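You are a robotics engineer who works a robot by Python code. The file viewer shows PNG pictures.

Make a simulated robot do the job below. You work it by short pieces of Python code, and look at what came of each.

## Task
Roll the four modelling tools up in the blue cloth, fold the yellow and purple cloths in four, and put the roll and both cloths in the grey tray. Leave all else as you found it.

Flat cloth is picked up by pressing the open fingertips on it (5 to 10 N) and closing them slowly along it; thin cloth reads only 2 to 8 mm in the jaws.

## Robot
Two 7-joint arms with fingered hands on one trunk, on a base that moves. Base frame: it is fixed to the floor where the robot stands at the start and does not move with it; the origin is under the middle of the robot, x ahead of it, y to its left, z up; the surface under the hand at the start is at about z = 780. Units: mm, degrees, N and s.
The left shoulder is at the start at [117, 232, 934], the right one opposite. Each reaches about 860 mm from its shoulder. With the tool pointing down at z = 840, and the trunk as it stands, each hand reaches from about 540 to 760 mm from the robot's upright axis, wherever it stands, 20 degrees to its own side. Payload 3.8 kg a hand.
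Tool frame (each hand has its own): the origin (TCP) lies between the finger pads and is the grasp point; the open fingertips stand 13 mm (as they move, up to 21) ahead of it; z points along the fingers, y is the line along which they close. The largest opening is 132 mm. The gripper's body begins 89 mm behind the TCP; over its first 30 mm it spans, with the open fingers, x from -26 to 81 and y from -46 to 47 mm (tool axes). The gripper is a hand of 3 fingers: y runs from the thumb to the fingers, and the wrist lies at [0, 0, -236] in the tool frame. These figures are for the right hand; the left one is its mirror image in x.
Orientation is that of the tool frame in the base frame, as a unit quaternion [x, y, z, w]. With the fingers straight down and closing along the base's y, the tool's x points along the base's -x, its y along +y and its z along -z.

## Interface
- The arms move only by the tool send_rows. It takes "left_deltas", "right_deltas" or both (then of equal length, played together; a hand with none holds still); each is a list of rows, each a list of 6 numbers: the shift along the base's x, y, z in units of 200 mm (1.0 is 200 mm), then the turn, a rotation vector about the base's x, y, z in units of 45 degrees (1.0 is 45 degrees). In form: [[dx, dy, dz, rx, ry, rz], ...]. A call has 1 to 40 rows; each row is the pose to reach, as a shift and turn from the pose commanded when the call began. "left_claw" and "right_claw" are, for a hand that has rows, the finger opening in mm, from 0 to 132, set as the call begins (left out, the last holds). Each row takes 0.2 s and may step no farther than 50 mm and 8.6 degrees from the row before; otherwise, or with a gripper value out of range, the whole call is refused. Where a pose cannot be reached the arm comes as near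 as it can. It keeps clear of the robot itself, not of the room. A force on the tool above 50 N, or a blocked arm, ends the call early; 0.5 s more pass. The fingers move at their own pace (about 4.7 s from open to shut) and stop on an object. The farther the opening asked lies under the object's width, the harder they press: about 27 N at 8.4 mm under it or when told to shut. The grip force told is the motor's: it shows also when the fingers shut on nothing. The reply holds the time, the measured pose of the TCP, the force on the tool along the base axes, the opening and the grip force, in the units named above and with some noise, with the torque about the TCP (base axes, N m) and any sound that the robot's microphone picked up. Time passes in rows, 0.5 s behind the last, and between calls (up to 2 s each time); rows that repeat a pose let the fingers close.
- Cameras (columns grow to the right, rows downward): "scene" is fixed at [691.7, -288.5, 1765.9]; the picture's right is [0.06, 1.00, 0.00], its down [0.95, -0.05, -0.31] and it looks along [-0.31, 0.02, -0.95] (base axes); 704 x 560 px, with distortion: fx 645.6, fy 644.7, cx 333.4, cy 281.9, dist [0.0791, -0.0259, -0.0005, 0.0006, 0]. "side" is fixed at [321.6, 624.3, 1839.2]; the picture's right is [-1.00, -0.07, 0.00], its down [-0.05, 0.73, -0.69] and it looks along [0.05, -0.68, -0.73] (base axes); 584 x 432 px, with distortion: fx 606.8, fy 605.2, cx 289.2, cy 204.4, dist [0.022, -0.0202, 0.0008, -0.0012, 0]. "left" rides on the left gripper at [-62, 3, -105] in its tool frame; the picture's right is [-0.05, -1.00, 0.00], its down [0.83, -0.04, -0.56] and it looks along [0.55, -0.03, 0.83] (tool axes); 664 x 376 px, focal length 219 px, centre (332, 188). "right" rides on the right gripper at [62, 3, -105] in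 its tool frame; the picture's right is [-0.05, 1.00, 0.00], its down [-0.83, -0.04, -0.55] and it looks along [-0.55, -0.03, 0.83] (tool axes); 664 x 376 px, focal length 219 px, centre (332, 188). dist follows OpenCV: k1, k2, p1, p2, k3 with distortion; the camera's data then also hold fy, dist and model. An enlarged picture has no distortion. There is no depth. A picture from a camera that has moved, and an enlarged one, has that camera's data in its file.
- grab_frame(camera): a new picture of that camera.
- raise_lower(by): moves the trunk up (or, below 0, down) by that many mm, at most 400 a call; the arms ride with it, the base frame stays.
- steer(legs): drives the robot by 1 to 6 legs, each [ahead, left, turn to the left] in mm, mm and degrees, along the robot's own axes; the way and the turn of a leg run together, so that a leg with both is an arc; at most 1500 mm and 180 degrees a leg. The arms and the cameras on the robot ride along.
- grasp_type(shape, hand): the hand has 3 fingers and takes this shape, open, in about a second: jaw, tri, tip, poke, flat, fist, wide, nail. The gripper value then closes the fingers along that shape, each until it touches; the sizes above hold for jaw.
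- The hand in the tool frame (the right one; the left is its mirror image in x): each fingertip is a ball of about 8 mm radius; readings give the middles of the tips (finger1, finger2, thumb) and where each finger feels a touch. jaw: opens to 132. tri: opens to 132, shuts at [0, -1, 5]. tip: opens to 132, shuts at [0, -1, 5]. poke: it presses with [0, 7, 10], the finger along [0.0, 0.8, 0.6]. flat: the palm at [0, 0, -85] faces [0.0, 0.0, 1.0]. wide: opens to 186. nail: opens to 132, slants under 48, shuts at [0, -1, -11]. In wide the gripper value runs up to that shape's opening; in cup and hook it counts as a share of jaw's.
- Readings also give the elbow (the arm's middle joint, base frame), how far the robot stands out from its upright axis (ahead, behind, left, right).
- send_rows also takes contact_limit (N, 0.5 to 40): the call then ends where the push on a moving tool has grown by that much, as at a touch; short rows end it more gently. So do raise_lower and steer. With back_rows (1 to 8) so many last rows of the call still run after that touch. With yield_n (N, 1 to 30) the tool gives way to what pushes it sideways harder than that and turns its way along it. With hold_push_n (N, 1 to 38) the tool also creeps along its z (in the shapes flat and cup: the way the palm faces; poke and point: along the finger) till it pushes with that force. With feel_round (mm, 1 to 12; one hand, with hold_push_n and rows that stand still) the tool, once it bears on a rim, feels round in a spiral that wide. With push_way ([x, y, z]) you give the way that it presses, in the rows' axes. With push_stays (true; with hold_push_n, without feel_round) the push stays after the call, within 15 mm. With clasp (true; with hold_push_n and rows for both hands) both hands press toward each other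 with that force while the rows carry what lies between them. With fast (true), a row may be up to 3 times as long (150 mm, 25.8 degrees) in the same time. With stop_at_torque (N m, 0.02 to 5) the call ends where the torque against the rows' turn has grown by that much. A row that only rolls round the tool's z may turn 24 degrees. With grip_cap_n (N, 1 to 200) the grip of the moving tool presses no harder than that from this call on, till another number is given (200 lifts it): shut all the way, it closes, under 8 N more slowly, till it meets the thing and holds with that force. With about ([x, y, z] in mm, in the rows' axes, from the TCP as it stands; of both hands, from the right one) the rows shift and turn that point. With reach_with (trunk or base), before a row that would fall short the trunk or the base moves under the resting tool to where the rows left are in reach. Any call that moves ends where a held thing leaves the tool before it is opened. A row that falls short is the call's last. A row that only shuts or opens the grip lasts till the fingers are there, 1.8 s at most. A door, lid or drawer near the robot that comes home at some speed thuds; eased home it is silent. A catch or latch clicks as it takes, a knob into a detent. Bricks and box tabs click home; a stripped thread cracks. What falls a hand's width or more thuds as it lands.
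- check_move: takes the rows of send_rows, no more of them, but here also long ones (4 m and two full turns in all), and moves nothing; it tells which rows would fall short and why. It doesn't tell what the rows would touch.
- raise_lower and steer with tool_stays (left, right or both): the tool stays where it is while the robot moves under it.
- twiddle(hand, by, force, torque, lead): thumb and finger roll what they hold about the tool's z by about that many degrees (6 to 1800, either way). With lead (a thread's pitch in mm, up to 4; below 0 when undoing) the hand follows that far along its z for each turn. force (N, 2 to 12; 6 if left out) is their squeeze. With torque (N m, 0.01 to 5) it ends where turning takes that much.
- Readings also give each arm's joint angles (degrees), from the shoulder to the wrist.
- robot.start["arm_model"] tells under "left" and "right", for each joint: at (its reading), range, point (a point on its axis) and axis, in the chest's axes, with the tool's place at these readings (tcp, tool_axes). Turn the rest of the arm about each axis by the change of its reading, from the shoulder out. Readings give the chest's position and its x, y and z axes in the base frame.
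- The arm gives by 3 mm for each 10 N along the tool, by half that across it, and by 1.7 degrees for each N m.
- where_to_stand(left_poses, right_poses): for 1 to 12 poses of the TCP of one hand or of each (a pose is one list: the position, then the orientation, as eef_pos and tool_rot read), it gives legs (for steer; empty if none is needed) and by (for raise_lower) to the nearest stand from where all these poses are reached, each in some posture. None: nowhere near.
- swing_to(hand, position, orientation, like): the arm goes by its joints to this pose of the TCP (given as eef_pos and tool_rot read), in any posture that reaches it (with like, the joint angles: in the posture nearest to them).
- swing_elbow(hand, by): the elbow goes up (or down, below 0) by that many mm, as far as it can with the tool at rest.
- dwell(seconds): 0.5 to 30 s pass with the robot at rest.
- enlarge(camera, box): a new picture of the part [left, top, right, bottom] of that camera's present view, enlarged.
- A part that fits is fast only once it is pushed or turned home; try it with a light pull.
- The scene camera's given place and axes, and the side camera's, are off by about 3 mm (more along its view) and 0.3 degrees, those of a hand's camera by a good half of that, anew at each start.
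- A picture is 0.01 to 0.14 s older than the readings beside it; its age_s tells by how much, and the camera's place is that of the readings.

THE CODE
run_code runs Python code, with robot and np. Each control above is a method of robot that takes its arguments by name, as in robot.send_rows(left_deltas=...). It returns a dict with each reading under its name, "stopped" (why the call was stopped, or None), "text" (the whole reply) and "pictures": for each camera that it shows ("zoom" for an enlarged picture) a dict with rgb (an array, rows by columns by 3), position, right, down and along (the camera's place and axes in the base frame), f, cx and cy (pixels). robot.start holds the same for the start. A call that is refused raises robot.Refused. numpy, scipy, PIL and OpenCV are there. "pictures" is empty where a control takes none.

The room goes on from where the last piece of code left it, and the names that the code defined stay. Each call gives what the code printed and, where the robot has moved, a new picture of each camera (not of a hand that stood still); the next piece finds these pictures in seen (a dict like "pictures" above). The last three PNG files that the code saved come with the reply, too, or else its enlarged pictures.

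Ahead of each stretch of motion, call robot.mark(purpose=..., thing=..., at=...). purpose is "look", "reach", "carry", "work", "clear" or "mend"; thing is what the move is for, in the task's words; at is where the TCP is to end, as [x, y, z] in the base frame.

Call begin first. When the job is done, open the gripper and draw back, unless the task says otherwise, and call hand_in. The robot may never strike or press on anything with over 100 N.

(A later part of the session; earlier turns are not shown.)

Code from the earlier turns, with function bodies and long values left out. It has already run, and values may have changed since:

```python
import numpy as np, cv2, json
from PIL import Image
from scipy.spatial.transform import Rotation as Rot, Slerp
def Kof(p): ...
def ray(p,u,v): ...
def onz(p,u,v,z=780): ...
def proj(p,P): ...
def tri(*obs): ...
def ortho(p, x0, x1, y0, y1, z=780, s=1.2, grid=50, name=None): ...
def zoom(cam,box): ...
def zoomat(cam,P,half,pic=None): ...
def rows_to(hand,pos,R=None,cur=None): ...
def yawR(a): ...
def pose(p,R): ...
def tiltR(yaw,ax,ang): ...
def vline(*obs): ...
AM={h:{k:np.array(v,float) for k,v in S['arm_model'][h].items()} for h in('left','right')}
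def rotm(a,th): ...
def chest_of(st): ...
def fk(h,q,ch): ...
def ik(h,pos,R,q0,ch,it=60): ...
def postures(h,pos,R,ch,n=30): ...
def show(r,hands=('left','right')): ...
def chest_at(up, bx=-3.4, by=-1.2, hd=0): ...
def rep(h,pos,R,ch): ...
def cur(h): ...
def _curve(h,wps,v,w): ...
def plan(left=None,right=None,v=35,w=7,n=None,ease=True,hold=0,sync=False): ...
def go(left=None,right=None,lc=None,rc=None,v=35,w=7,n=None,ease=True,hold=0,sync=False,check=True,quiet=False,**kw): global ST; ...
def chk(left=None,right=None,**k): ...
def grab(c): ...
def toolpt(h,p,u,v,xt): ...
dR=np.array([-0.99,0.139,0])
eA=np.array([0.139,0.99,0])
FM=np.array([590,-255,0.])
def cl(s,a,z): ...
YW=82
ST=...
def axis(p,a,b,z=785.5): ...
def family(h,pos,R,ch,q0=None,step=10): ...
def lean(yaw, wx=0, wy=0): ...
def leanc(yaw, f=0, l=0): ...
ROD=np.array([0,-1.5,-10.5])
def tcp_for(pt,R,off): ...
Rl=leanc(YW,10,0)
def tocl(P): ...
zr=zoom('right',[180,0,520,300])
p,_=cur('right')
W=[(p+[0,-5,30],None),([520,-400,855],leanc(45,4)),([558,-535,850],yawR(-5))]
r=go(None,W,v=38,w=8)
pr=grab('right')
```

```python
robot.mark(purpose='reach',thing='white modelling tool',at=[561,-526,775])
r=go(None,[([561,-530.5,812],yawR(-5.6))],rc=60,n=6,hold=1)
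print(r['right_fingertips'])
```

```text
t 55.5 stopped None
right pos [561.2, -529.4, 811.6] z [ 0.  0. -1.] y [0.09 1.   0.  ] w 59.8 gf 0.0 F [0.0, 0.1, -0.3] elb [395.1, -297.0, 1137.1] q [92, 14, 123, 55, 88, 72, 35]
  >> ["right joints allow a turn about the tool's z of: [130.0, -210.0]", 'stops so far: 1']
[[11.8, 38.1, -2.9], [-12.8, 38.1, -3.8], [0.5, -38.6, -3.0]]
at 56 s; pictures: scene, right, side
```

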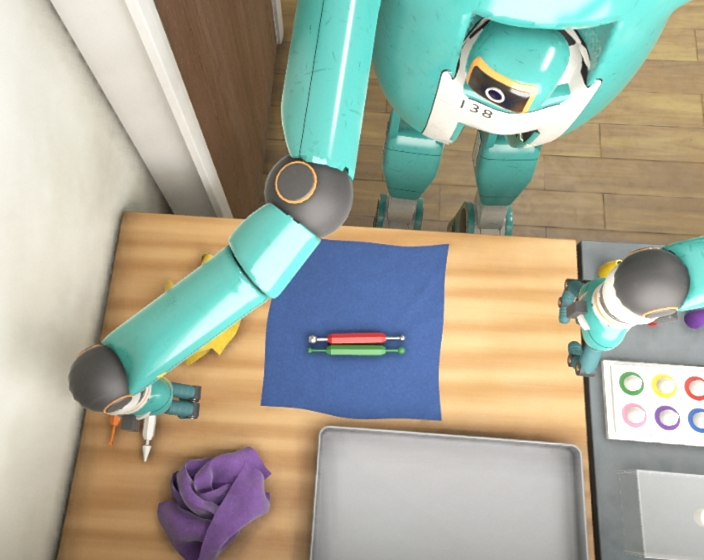

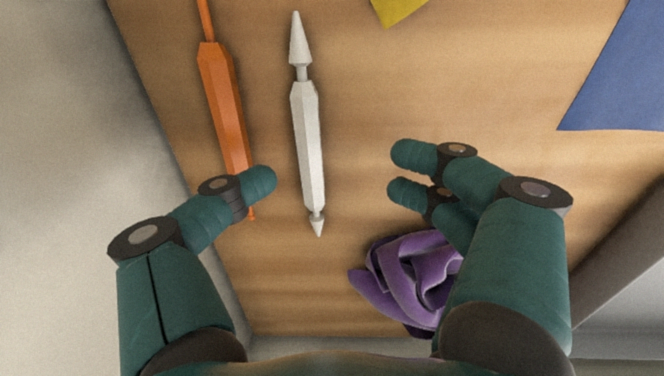

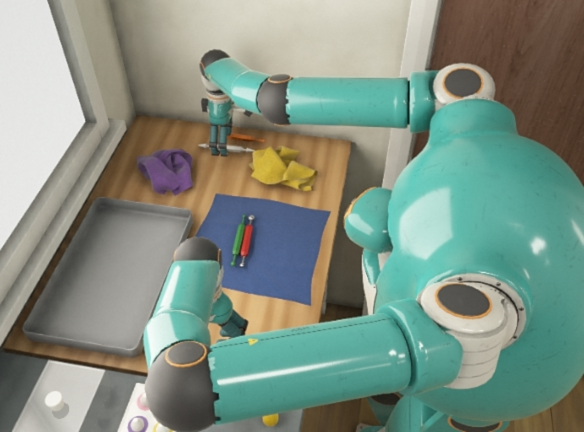

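```python
r=go(None,[[561.5,-525,800],[561.5,-525,786]],v=12,contact_limit=4,quiet=True); print(r['stopped'])
r=go(None,[[563.5,-503,786]],n=4,quiet=True)
r=go(None,[[561.5,-526,787]],rc=26,n=6)
pr=grab('right')
ortho(pr,460,660,-640,-440,z=785.5,s=3,grid=20,name='a.png');
```

```text
None
t 59.9 stopped None
right pos [561.7, -526.7, 786.6] z [ 0.  0. -1.] y [0.09 1.   0.  ] w 25.6 gf 0.1 F [0.0, 0.2, -0.3] elb [391.0, -302.0, 1120.9] q [90, 14, 123, 52, 89, 71, 36]
  >> ["right joints allow a turn about the tool's z of: [130.0, -210.0]", 'stops so far: 1']
at 60 s; pictures: scene, right, side, a.png
```

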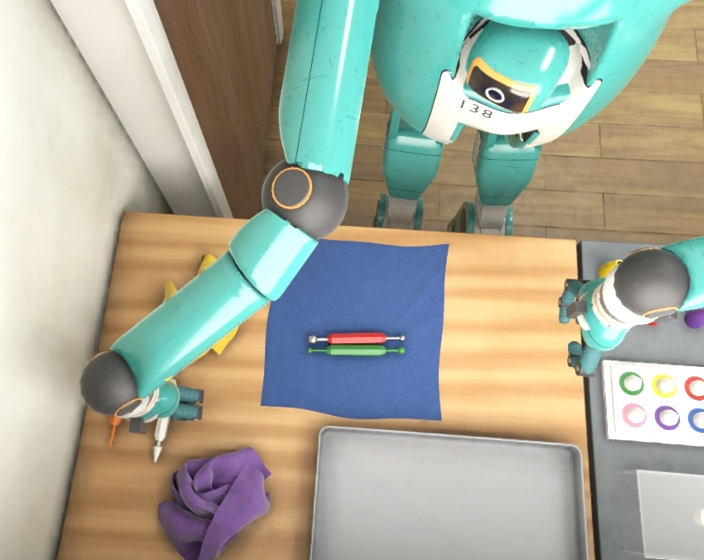

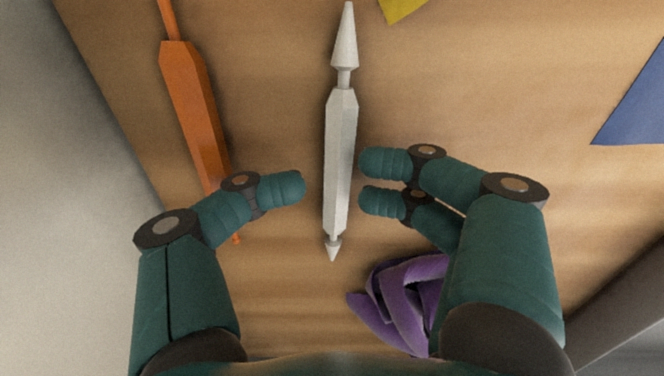

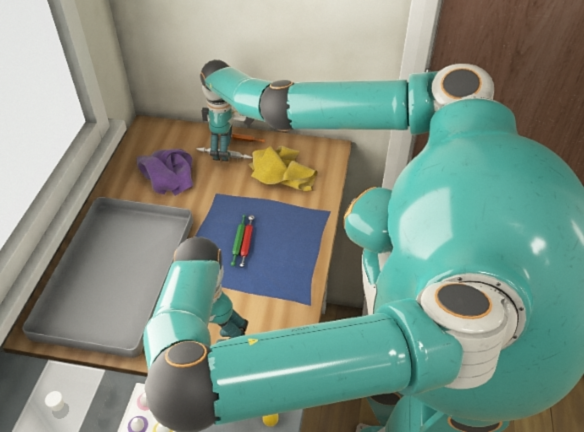

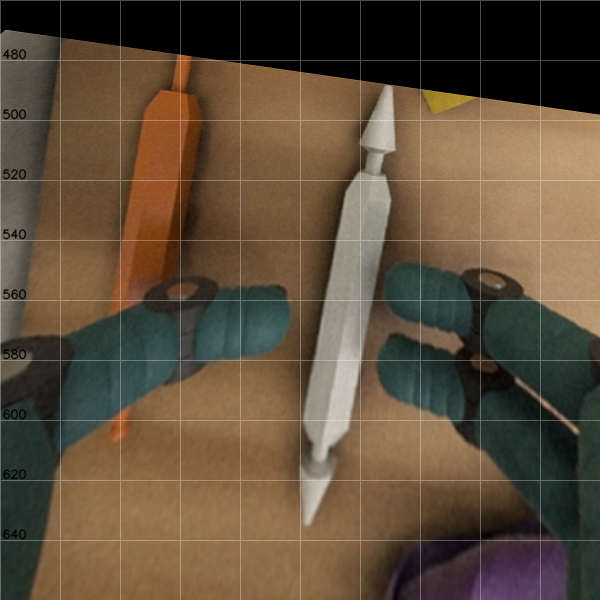

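```python
def nailpick(h,P,yaw):
    k=lambda w:dict(left=w) if h=='left' else dict(right=w)
    c=lambda x:dict(lc=x) if h=='left' else dict(rc=x)
    go(**k([([P[0],P[1],777.5],yawR(yaw))]),v=10,quiet=True)
    go(**k([cur(h)[0]]),n=5,hold_push_n=3,check=False,quiet=True)
    r=go(**k([cur(h)[0]]),n=8,hold_push_n=3,grip_cap_n=5,check=False,**c(0))
    r=go(**k([cur(h)[0]+[0,0,30]]),n=5); print(r[h+'_fingertips'],r.get(h+'_touch'))
    return r
r=nailpick('right',[561.5,-524],-10.5)
```

```text
t 64.8 stopped None
right pos [561.8, -523.4, 772.8] z [-0.  0. -1.] y [ 0.19  0.98 -0.  ] w 14.0 gf 4.6 F [-0.5, 0.4, 4.3] elb [388.2, -303.0, 1112.0] q [88, 14, 123, 51, 89, 70, 43]
  >> ["right joints allow a turn about the tool's z of: [120.0, -210.0]", 'stops so far: 1']
t 66.2 stopped None
right pos [561.6, -523.3, 801.4] z [-0.  0. -1.] y [ 0.19  0.98 -0.  ] w 13.7 gf 5.0 F [-0.1, 0.0, -0.3] elb [394.1, -294.0, 1129.9] q [91, 13, 122, 55, 89, 72, 41]
  >> ["right joints allow a turn about the tool's z of: [130.0, -210.0]", 'stops so far: 1']
[[11.7, 14.0, -11.6], [-11.4, 14.4, -11.0], [0.0, -15.5, -12.2]] [[12.0, 7.6, -11.8], [-10.9, 8.1, -11.5], [-0.4, -9.1, -10.6]]
at 66 s; pictures: scene, right, side
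```

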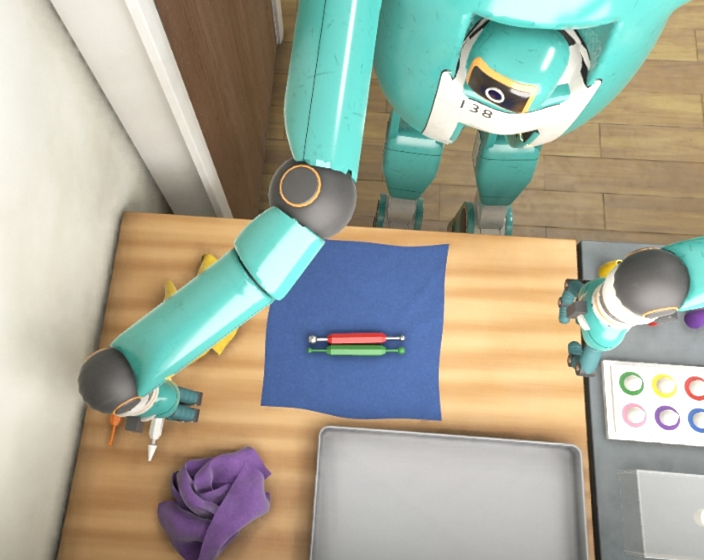

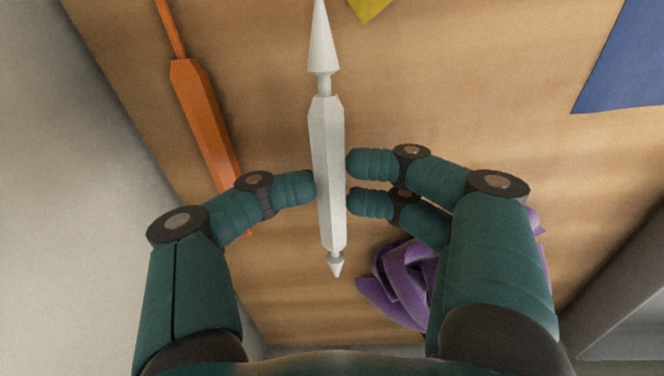

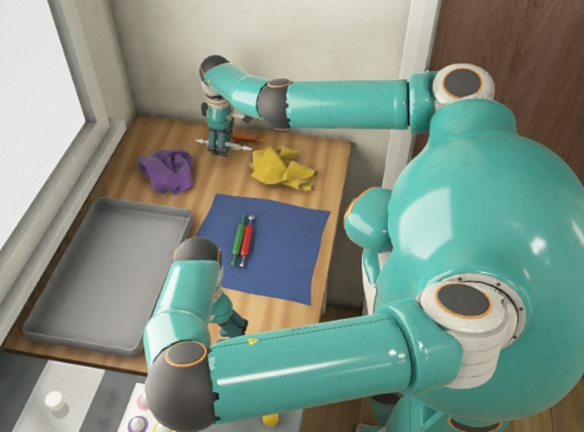

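```python
zs=zoom('scene',[290,305,425,385])
robot.mark(purpose='carry',thing='white modelling tool',at=tcp_for(cl(83,2,799),Rl,ROD).tolist())
W=[([555,-490,842],yawR(0)),([525,-370,848],leanc(48,5)),(cl(84,-15,826),leanc(YW-3,10)),(tcp_for(cl(83,2,810),Rl,ROD),Rl)]
r=go(None,W,v=32,w=7.5)
zr=zoom('right',[180,0,520,300])
```

```text
t 69.7 stopped None
right pos [505.0, -240.9, 800.5] z [-0.17  0.03 -0.98] y [-0.98  0.14  0.17] w 13.7 gf 4.4 F [-0.2, 0.2, 0.0] elb [351.0, -68.7, 1174.1] q [112, -24, 139, 86, 83, 70, -38]
  >> ["right joints allow a turn about the tool's z of: [210.0, -130.0]", 'stops so far: 1']
at 70 s; pictures: scene, right, side, 140_zoom.png, 143_zoom.png
```

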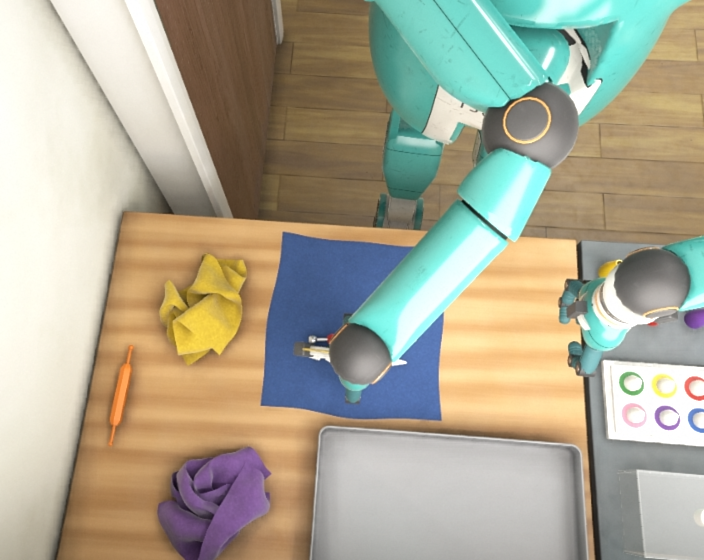

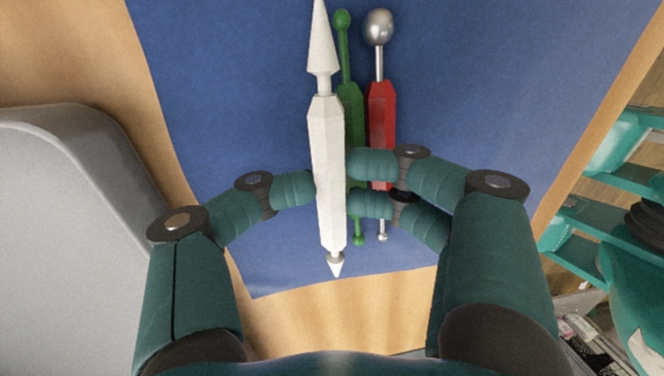

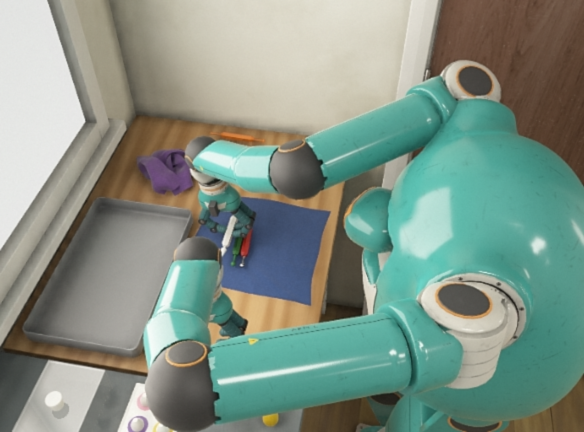

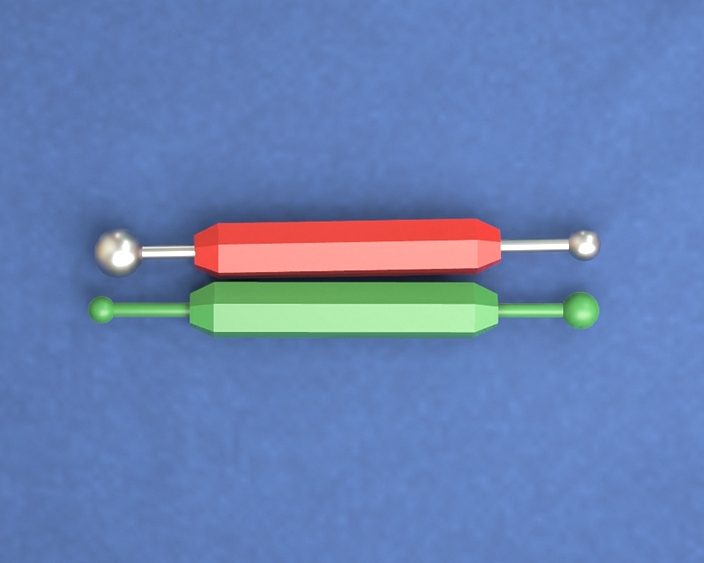

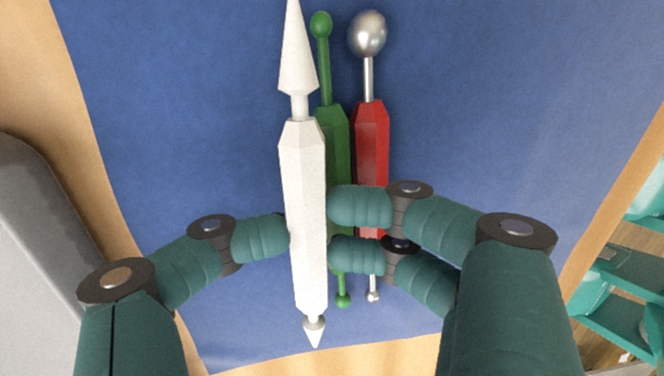

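```python
g1,g2=tocl(onz(zr,321,24,786.5)),tocl(onz(zr,343,301,786.5));print('green',g1,g2,'red',tocl(onz(zr,367,34,786.5)),tocl(onz(zr,374,296,786.5)))
print('white',tocl(onz(zr,300,105,810.5)),tocl(onz(zr,314,347,810.5)))
sg=(g1[0]+g2[0])/2; sw=sg-16
r=go(None,[(tcp_for(cl(sw,2,800),Rl,ROD),Rl)],n=3,quiet=True)
robot.mark(purpose='clear',thing='white modelling tool',at=cl(sw,0,820).tolist())
p,_=cur('right')
r=go(None,[p],rc=24,n=3,quiet=True)
r=go(None,[p+[0,-4,22]],n=2,quiet=True)
robot.mark(purpose='reach',thing='orange modelling tool',at=[544,-545,790])
W=[([525,-400,850],leanc(45,4)),([545,-535,835],yawR(-9))]
r=go(None,W,v=38,w=8,rc=112,hold=3); print(r['right_fingertips'])
pr=grab('right')
ortho(pr,440,680,-680,-440,z=785.5,s=2.5,grid=20,name='a.png');
```

```text
green [ 96.9 -68.  786.5] [107.2  73.2 786.5] red [113.9 -64.4 786.5] [128.   73.5 786.5]
white [ 84.4 -46.5 810.5] [ 83.4  79.7 810.5]
t 76.2 stopped None
right pos [545.1, -535.0, 834.7] z [-0.01 -0.   -1.  ] y [ 0.16  0.99 -0.  ] w 109.4 gf 0.1 F [-0.1, -0.2, -0.1] elb [398.1, -289.1, 1155.0] q [96, 14, 123, 62, 86, 74, 34]
  >> ["right joints allow a turn about the tool's z of: [130.0, -210.0]", 'stops so far: 1']
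[[12.0, 63.7, 4.9], [-11.8, 63.5, 4.6], [-0.3, -65.4, 4.7]]
at 76 s; pictures: scene, right, side, a.png
```

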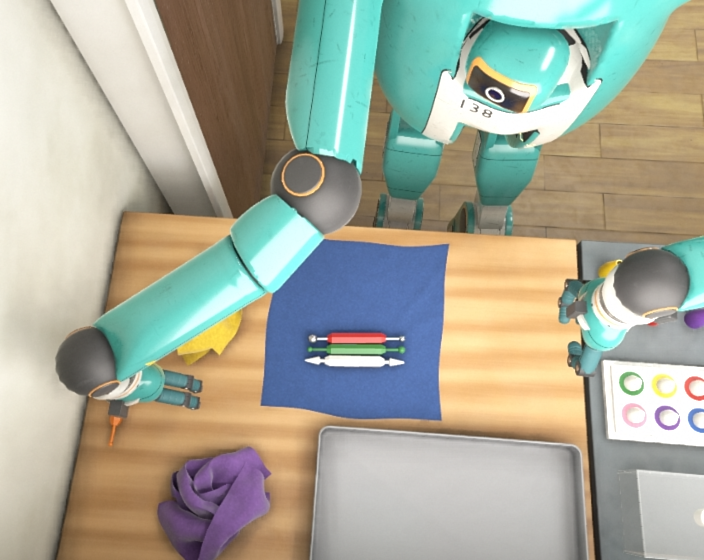

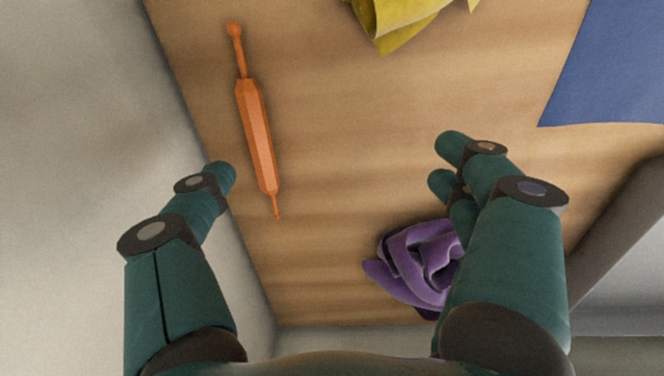

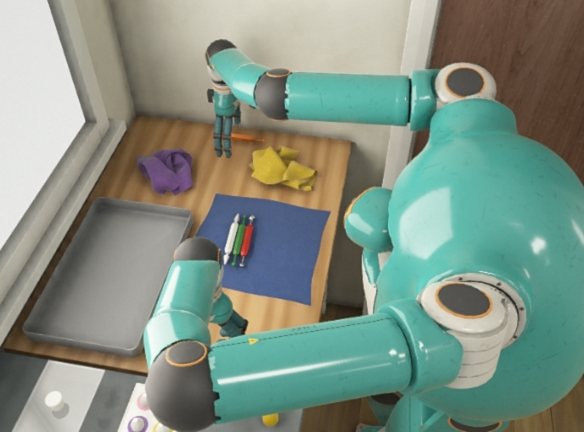

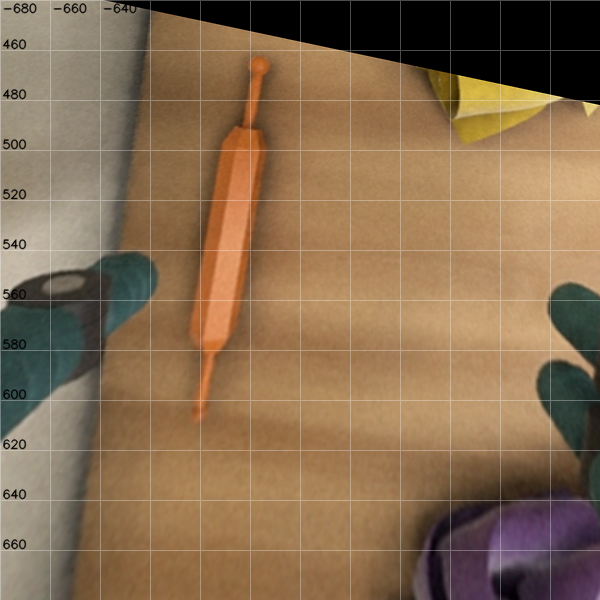

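```python
n_=np.array([np.sin(np.radians(9.8)),np.cos(np.radians(9.8)),0]); O=np.array([535.5,-588,0])
r=go(None,[(O+46*n_+[0,0,803],yawR(-9.8))],v=20,quiet=True)
r=go(None,[O+46*n_+[0,0,793]],v=5,contact_limit=4,quiet=True); print(r['stopped'])
r=go(None,[O+72*n_+[0,0,793]],n=7,rc=76,quiet=True); print(r['right_fingertips'])
r=go(None,[O+42*n_+[0,0,789]],n=9,rc=26)
pr=grab('right')
ortho(pr,450,650,-640,-440,z=785.5,s=3,grid=20,name='a.png');
```

```text
None
[[12.6, 44.8, 5.2], [-11.7, 45.2, 4.8], [0.1, -48.3, 3.6]]
t 82.2 stopped None
right pos [542.6, -546.3, 789.5] z [ 0.  0. -1.] y [0.17 0.99 0.  ] w 25.9 gf 0.1 F [-0.1, 0.1, -0.1] elb [390.0, -309.2, 1125.1] q [90, 16, 124, 55, 89, 70, 36]
  >> ["right joints allow a turn about the tool's z of: [130.0, -210.0]", 'stops so far: 1']
at 82 s; pictures: scene, right, side, a.png
```

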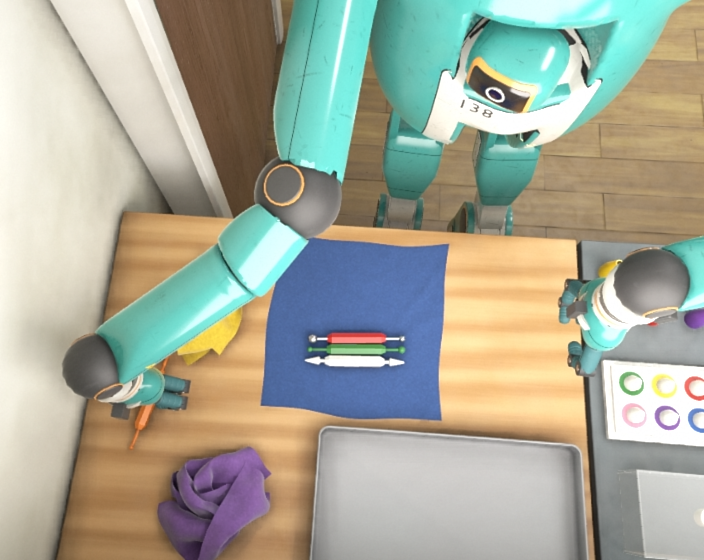

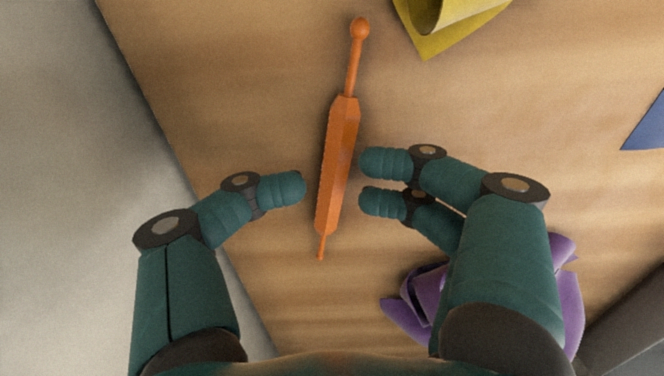

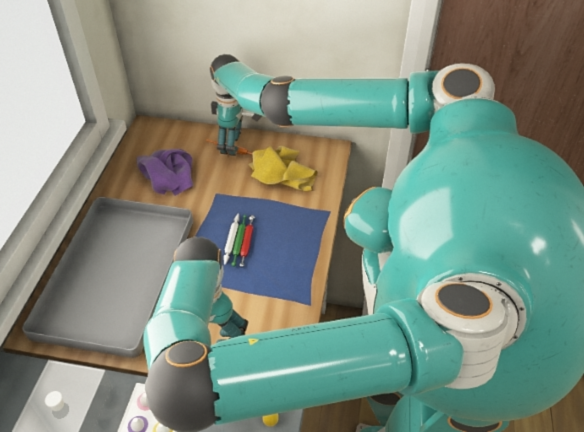

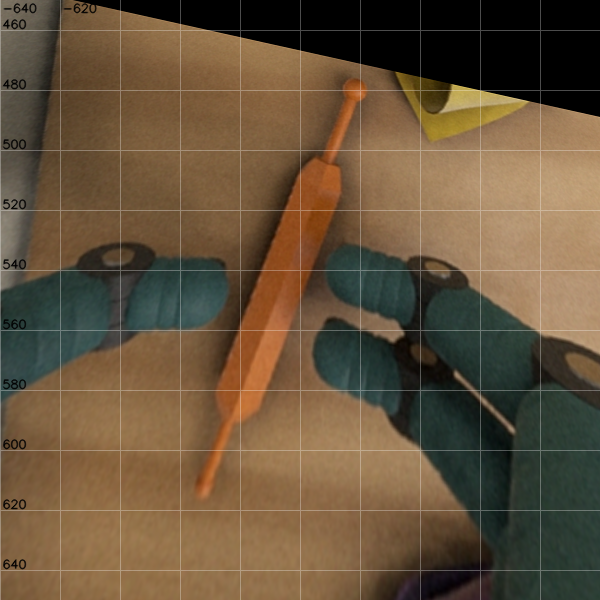

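```python
zs=zoom('scene',[290,305,425,385])
r=nailpick('right',[547,-547],-20.8)
robot.mark(purpose='carry',thing='orange modelling tool',at=tcp_for(cl(109,2,802),Rl,ROD).tolist())
Rl2=leanc(86,12,-1)
W=[([545,-510,838],yawR(-10)),([515,-375,848],leanc(48,6)),(cl(108,-15,830),leanc(83,12,-1)),(tcp_for(cl(109,2,816),Rl2,ROD),Rl2)]
r=go(None,W,v=32,w=7.5)
zr=zoom('right',[180,0,520,300])
```

```text
t 87.0 stopped None
right pos [547.0, -546.7, 772.8] z [ 0.  0. -1.] y [0.36 0.93 0.  ] w 14.0 gf 4.9 F [0.1, -0.2, 2.7] elb [385.2, -316.8, 1113.0] q [87, 16, 124, 51, 89, 69, 50]
  >> ["right joints allow a turn about the tool's z of: [120.0, -220.0]", 'stops so far: 1']
t 88.3 stopped None
right pos [546.8, -547.4, 801.8] z [ 0.01 -0.   -1.  ] y [0.36 0.93 0.  ] w 13.7 gf 5.2 F [-0.1, -0.1, -0.5] elb [391.0, -309.1, 1130.8] q [91, 16, 123, 55, 89, 72, 48]
  >> ["right joints allow a turn about the tool's z of: [120.0, -220.0]", 'stops so far: 1']
[[11.0, 13.4, -10.4], [-12.9, 13.3, -11.1], [-0.1, -17.2, -12.3]] [[10.8, 6.9, -9.9], [-12.3, 6.5, -10.8], [-1.0, -10.1, -10.0]]
t 92.2 stopped None
right pos [478.8, -236.9, 805.8] z [-0.2   0.04 -0.98] y [-0.98  0.07  0.21] w 13.7 gf 5.0 F [0.0, 0.0, -0.2] elb [347.1, -61.9, 1188.9] q [116, -24, 144, 91, 81, 68, -44]
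  >> ["right joints allow a turn about the tool's z of: [210.0, -120.0]", 'stops so far: 1']
at 92 s; pictures: scene, right, side, 165_zoom.png, 174_zoom.png
```

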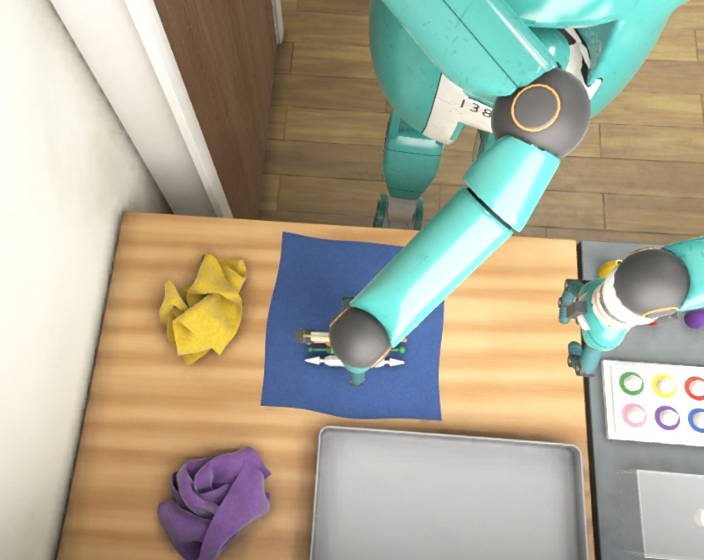

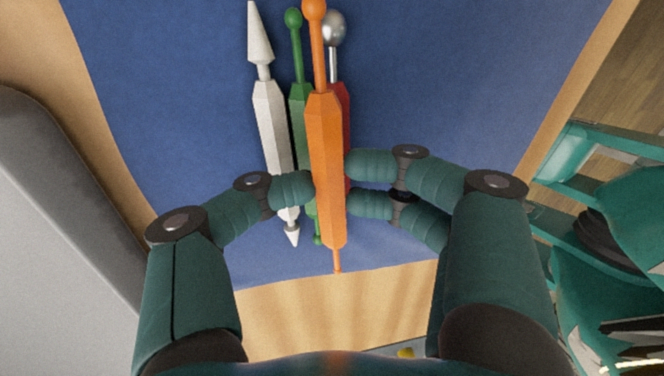

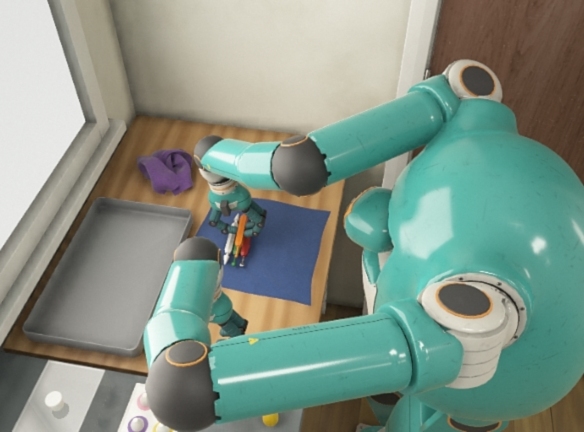

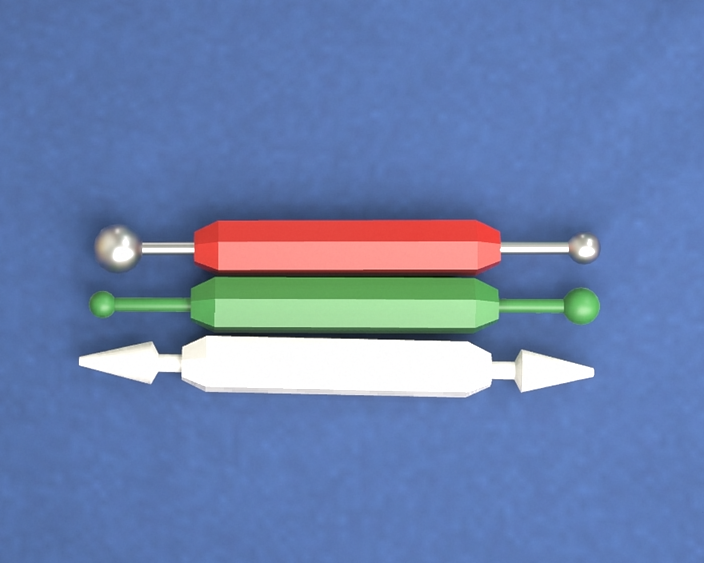

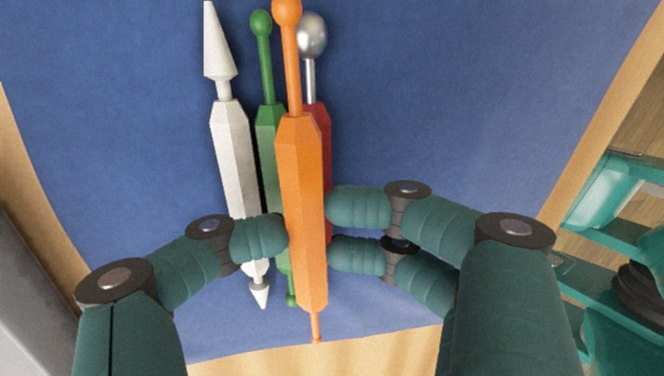

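```python
print('green',tocl(onz(zr,261,23,786.5)),tocl(onz(zr,291,302,786.5)),'red',tocl(onz(zr,311,35,786.5)),'white',tocl(onz(zr,223,88,786.5)),tocl(onz(zr,263,308,786.5)))
print('orange',tocl(onz(zr,287,10,816)),tocl(onz(zr,316,340,816)))
for nm,a,b in[('red',(118,247),(584,247)),('green',(102,304),(581,306)),('white',(80,360),(594,372))]:
    print(nm,tocl(onz(zs,*a,786.5)),tocl(onz(zs,*b,786.5)))
```

```text
green [ 98.6 -67.9 786.5] [106.5  74.5 786.5] red [116.4 -65.  786.5] white [ 82.8 -48.  786.5] [ 88.5  76.2 786.5]
orange [103.4 -69.2 816. ] [116.2  75.8 816. ]
red [116.5 -69.8 786.5] [128.   68.1 786.5]
green [ 99.  -73.  786.5] [110.1  68.1 786.5]
white [ 81.8 -77.8 786.5] [ 90.7  72.9 786.5]
at 92 s; pictures: none, as the robot has not moved
```

```python
Rl3=leanc(84.7,11,-1)
r=go(None,[(tcp_for(cl(110.5,2,810),Rl3,ROD),Rl3)],n=2,quiet=True)
r=go(None,[(tcp_for(cl(110.5,2,802),Rl3,ROD),Rl3)],v=2,ease=False,contact_limit=1.2)
robot.mark(purpose='clear',thing='orange modelling tool',at=[520,-380,900])
p,_=cur('right')
r=go(None,[p+[0,0,0.5]],rc=26,n=3,quiet=True)
r=go(None,[p+[0,-5,30],([510,-380,890],leanc(82,0))],v=35)
zs=zoom('scene',[250,280,460,440])
```

```text
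t 94.1 stopped None
right pos [477.2, -237.1, 792.0] z [-0.19  0.04 -0.98] y [-0.98  0.09  0.19] w 13.0 gf 5.2 F [-0.4, 0.0, 0.1] elb [347.2, -63.1, 1183.0] q [115, -24, 145, 91, 83, 66, -44]
  >> ["right joints allow a turn about the tool's z of: [210.0, -120.0]", 'stops so far: 1']
t 97.6 stopped None
right pos [509.7, -379.9, 890.4] z [-0.01  0.   -1.  ] y [-0.99  0.14  0.01] w 24.5 gf 0.0 F [-0.5, 0.1, -0.3] elb [380.9, -132.1, 1229.1] q [117, -9, 133, 95, 84, 70, -60]
  >> ["right joints allow a turn about the tool's z of: [230.0, -110.0]", 'stops so far: 1']
at 98 s; pictures: scene, right, side, 184_zoom.png
```

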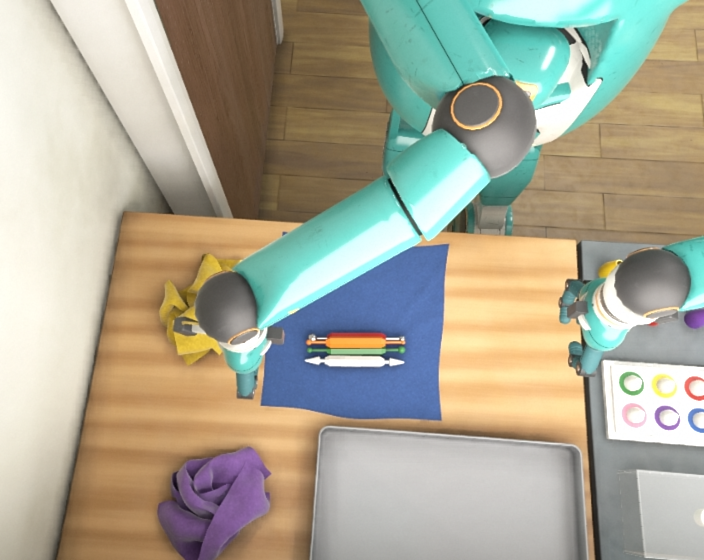

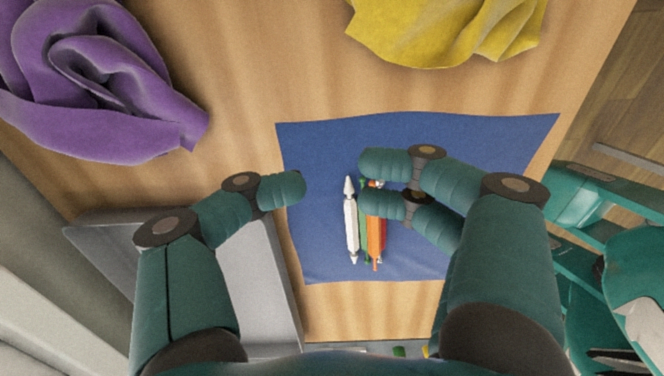

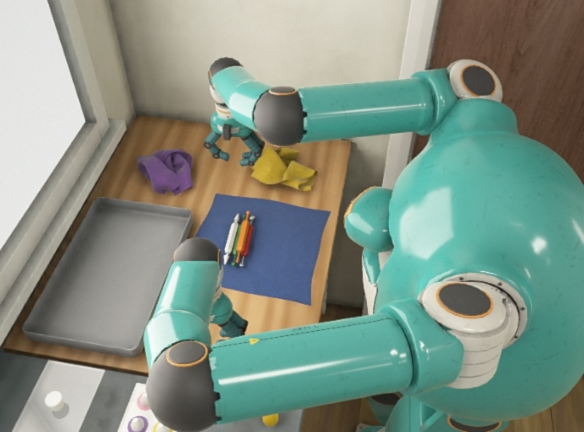

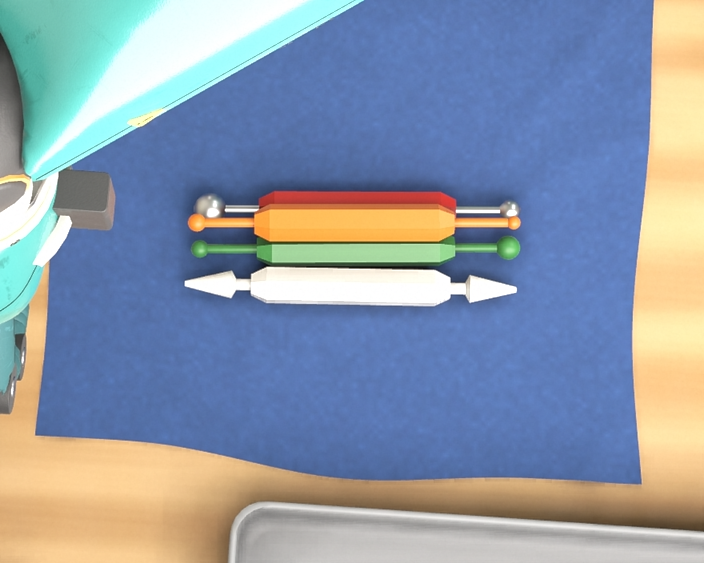

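```python
def ikpath(h,pos,R,ch,q0,n=6):
    p0,R0,_,_=fk(h,q0,ch);sl=Slerp([0,1],Rot.concatenate([Rot.from_matrix(R0),R]));q=np.array(q0,float)
    for t in np.linspace(0,1,n+1)[1:]: q,e,el=ik(h,p0+(np.array(pos)-p0)*t,sl(t),q,ch,it=25)
    return q,e,el
AM['right']['range']=AM['right']['range']+[-2,2]; AM['left']['range']=AM['left']['range']+[-2,2]
ch=chest_of(ST)
for h,ys in(('right',range(-400,-170,30)),('left',range(-300,30,40))):
    print(h,list(ys))
    for x in range(320,680,50):
        print(x,[('ok' if ikpath(h,[x,y,793],yawR(82),ch,ST[h+'_joint angles'],3)[1]<5e-3 else '--') for y in ys])
pr=seen['right']
for nm,q in dict(fr=(275,122),fl=(307,284),nr=(560,114),f1=(281,160),f2=(286,235)).items(): print(nm,tocl(onz(pr,*q,779)))
print([tocl(onz(zs,*q,779)) for q in[(36,435),(100,438),(160,444),(220,457),(280,470),(340,478),(400,480),(460,478),(520,478),(580,480),(641,484)]])
print('tray rim',[tocl(onz(zs,*q,808)) for q in[(270,503),(400,508),(690,525)]])
```

```text
right [-400, -370, -340, -310, -280, -250, -220, -190]
320 ['ok', 'ok', 'ok', '--', '--', '--', '--', '--']
370 ['ok', 'ok', 'ok', '--', '--', '--', '--', '--']
420 ['ok', 'ok', 'ok', 'ok', '--', '--', '--', '--']
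470 ['ok', 'ok', 'ok', 'ok', '--', '--', '--', '--']
520 ['ok', 'ok', 'ok', 'ok', 'ok', 'ok', '--', '--']
570 ['ok', 'ok', 'ok', 'ok', 'ok', 'ok', 'ok', 'ok']
620 ['ok', 'ok', 'ok', 'ok', 'ok', 'ok', 'ok', 'ok']
670 ['--', '--', 'ok', 'ok', 'ok', 'ok', 'ok', 'ok']
left [-300, -260, -220, -180, -140, -100, -60, -20, 20]
320 ['ok', 'ok', 'ok', 'ok', 'ok', 'ok', 'ok', 'ok', 'ok']
370 ['ok', 'ok', 'ok', 'ok', 'ok', 'ok', 'ok', 'ok', 'ok']
420 ['ok', 'ok', 'ok', 'ok', 'ok', 'ok', 'ok', 'ok', 'ok']
470 ['--', 'ok', 'ok', 'ok', 'ok', 'ok', 'ok', 'ok', 'ok']
520 ['--', '--', 'ok', 'ok', 'ok', 'ok', 'ok', 'ok', 'ok']
570 ['--', '--', '--', 'ok', 'ok', 'ok', 'ok', 'ok', 'ok']
620 ['--', '--', '--', '--', 'ok', 'ok', 'ok', 'ok', 'ok']
670 ['--', '--', '--', '--', '--', '--', 'ok', 'ok', 'ok']
fr [   7.3 -134.4  779. ]
fl [  7.1 138.6 779. ]
nr [ 287.  -126.5  779. ]
f1 [  5.6 -92.8 779. ]
f2 [ -8.5  21.7 779. ]
[array([   8.4, -138.6,  779. ]), array([   9.5, -109.8,  779. ]), array([  9. , -82.6, 779. ]), array([  5.5, -55.2, 779. ]), array([  2. , -27.9, 779. ]), array([ 7.00e-01, -8.00e-01,  7.79e+02]), array([  2.1,  26. , 779. ]), array([  5.2,  52.7, 779. ]), array([  7.4,  79.4, 779. ]), array([  8.8, 106.2, 779. ]), array([  9.2, 133.5, 779. ])]
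tray rim [array([-15.5, -30.8, 808. ]), array([-13. ,  25.4, 808. ]), array([ -9.8, 150.6, 808. ])]
at 98 s; pictures: none, as the robot has not moved
```

```python
zp=zoom('right',[0,0,260,170]); zy=zoom('side',[240,135,330,205]); zp2=zoom('scene',[150,440,290,560])
```

```text
at 98 s; pictures: 186_zoom.png, 187_zoom.png, 188_zoom.png
```

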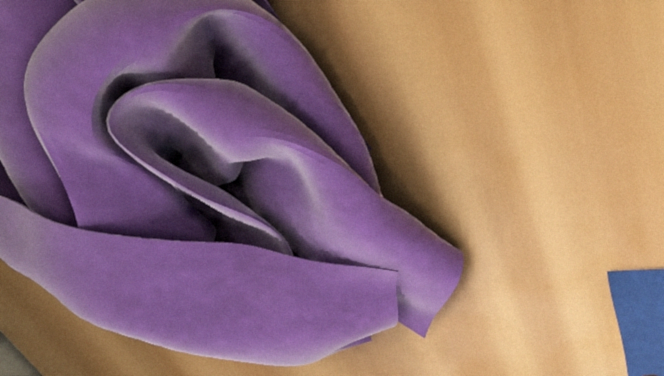

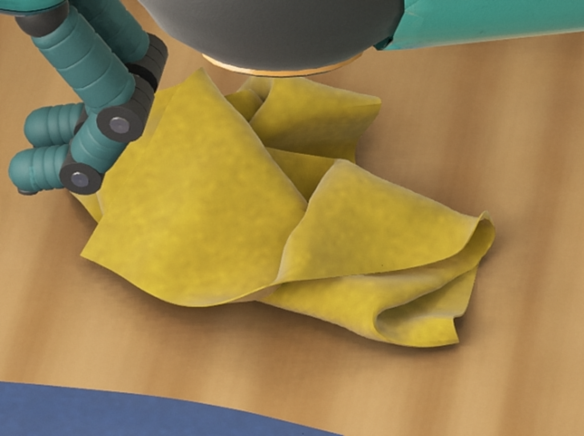

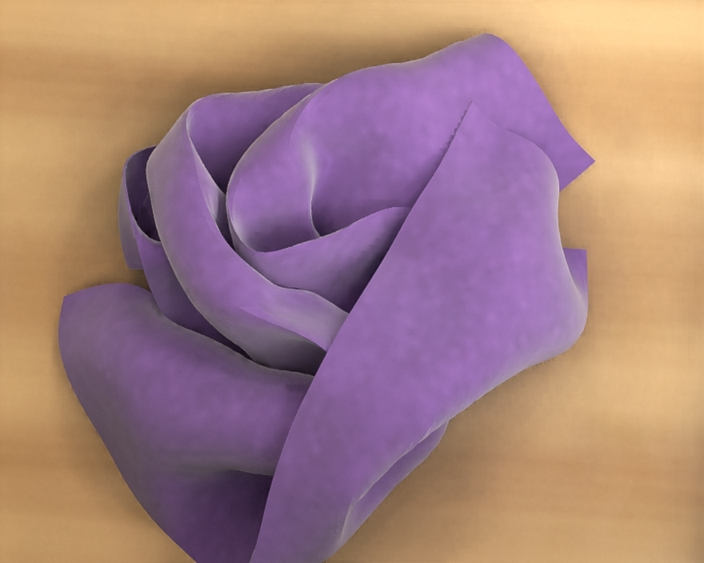

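```python
robot.mark(purpose='reach',thing='blue cloth, far corners',at=cl(36,-116,792).tolist())
Lw=[(cl(50,200,850),yawR(YW)),(cl(38,118,815),yawR(YW))]; Rw=[(cl(45,-122,850),yawR(YW)),(cl(38,-116,815),yawR(YW))]
chk(Lw+[cl(36,118,792),cl(53,118,792),(cl(95,113,832),leanc(YW,-15)),(cl(145,116,805),leanc(YW,-30))],Rw+[cl(36,-116,792),cl(53,-116,792),(cl(95,-111,832),leanc(YW,-15)),(cl(145,-114,805),leanc(YW,-30))],sync=True)
```

```text
right hand would fall short: row 13 (row 13: joint 2, 3 at its end (1 is at the shoulder); short by 12.0 mm and 2.0 degrees; another posture of the arm reaches the last pose; with reach_with the robot looks for a place from which the rows are in reach)
at 98 s; pictures: scene, side
```

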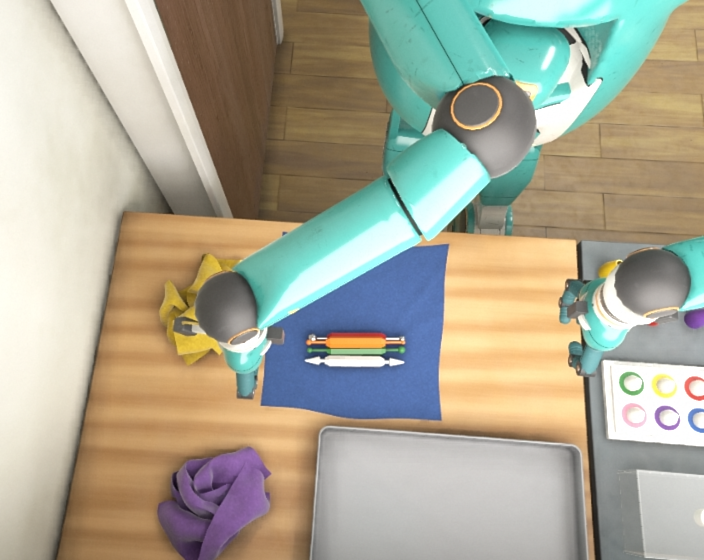

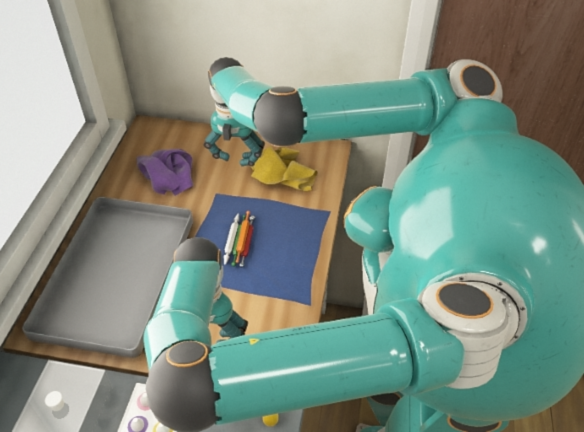

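```python
for h in ('left','right'):
    r=robot.grasp_type(shape='jaw',hand=h); ST={**ST,**r}
Lw=[(cl(75,200,850),yawR(YW)),(cl(38,118,812),yawR(YW))]; Rw=[(cl(55,-122,850),yawR(YW)),(cl(38,-116,812),yawR(YW))]
r=go(Lw,Rw,lc=32,rc=32,n=17)
pl=grab('left');pr=grab('right')
def orthoc(p,s0,s1,a0,a1,z=779,sc=3,grid=20,name=None):
    A,Sx=np.meshgrid(a0+np.arange(int((a1-a0)*sc))/sc,s1-np.arange(int((s1-s0)*sc))/sc)
    P=FM+Sx[...,None]*dR+A[...,None]*eA+[0,0,z];uv=proj(p,P).astype(np.float32)
    im=cv2.remap(p['rgb'],uv[...,0],uv[...,1],cv2.INTER_CUBIC);ov=im.copy()
    ss=range(int(np.ceil(s0/grid))*grid,s1,grid);aa=range(int(np.ceil(a0/grid))*grid,a1,grid)
    for s in ss: cv2.line(ov,(0,int((s1-s)*sc)),(im.shape[1],int((s1-s)*sc)),(255,255,255),1)
    for a in aa: cv2.line(ov,(int((a-a0)*sc),0),(int((a-a0)*sc),im.shape[0]),(255,255,255),1)
    im=cv2.addWeighted(ov,.3,im,.7,0)
    for s in ss: cv2.putText(im,str(s),(2,int((s1-s)*sc)-2),0,.4,(255,255,0),1,cv2.LINE_AA)
    for a in aa: cv2.putText(im,str(a),(int((a-a0)*sc)+2,12),0,.4,(255,255,0),1,cv2.LINE_AA)
    if name: Image.fromarray(im).save(name)
    return im
Image.fromarray(np.hstack([orthoc(pr,-40,140,-180,0),orthoc(pl,-40,140,0,180)])).save('a.png')
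```

```text
t 103.1 stopped None
left pos [568.8, -133.0, 811.7] z [-0.  0. -1.] y [-0.99  0.14  0.  ] w 31.7 gf 0.1 F [-0.4, 0.1, -0.2] elb [450.0, 122.8, 1146.9] q [95, 13, -93, 58, -84, 70, 63]
right pos [536.2, -365.0, 811.8] z [-0. -0. -1.] y [-0.99  0.14  0.  ] w 31.7 gf 0.0 F [-0.4, 0.0, 0.0] elb [384.9, -137.2, 1169.9] q [107, -11, 132, 86, 90, 66, -54]
  >> ["left joints allow a turn about the tool's z of: [230.0, -110.0]", "right joints allow a turn about the tool's z of: [220.0, -120.0]", 'stops so far: 1']
at 103 s; pictures: scene, right, left, side, a.png
```

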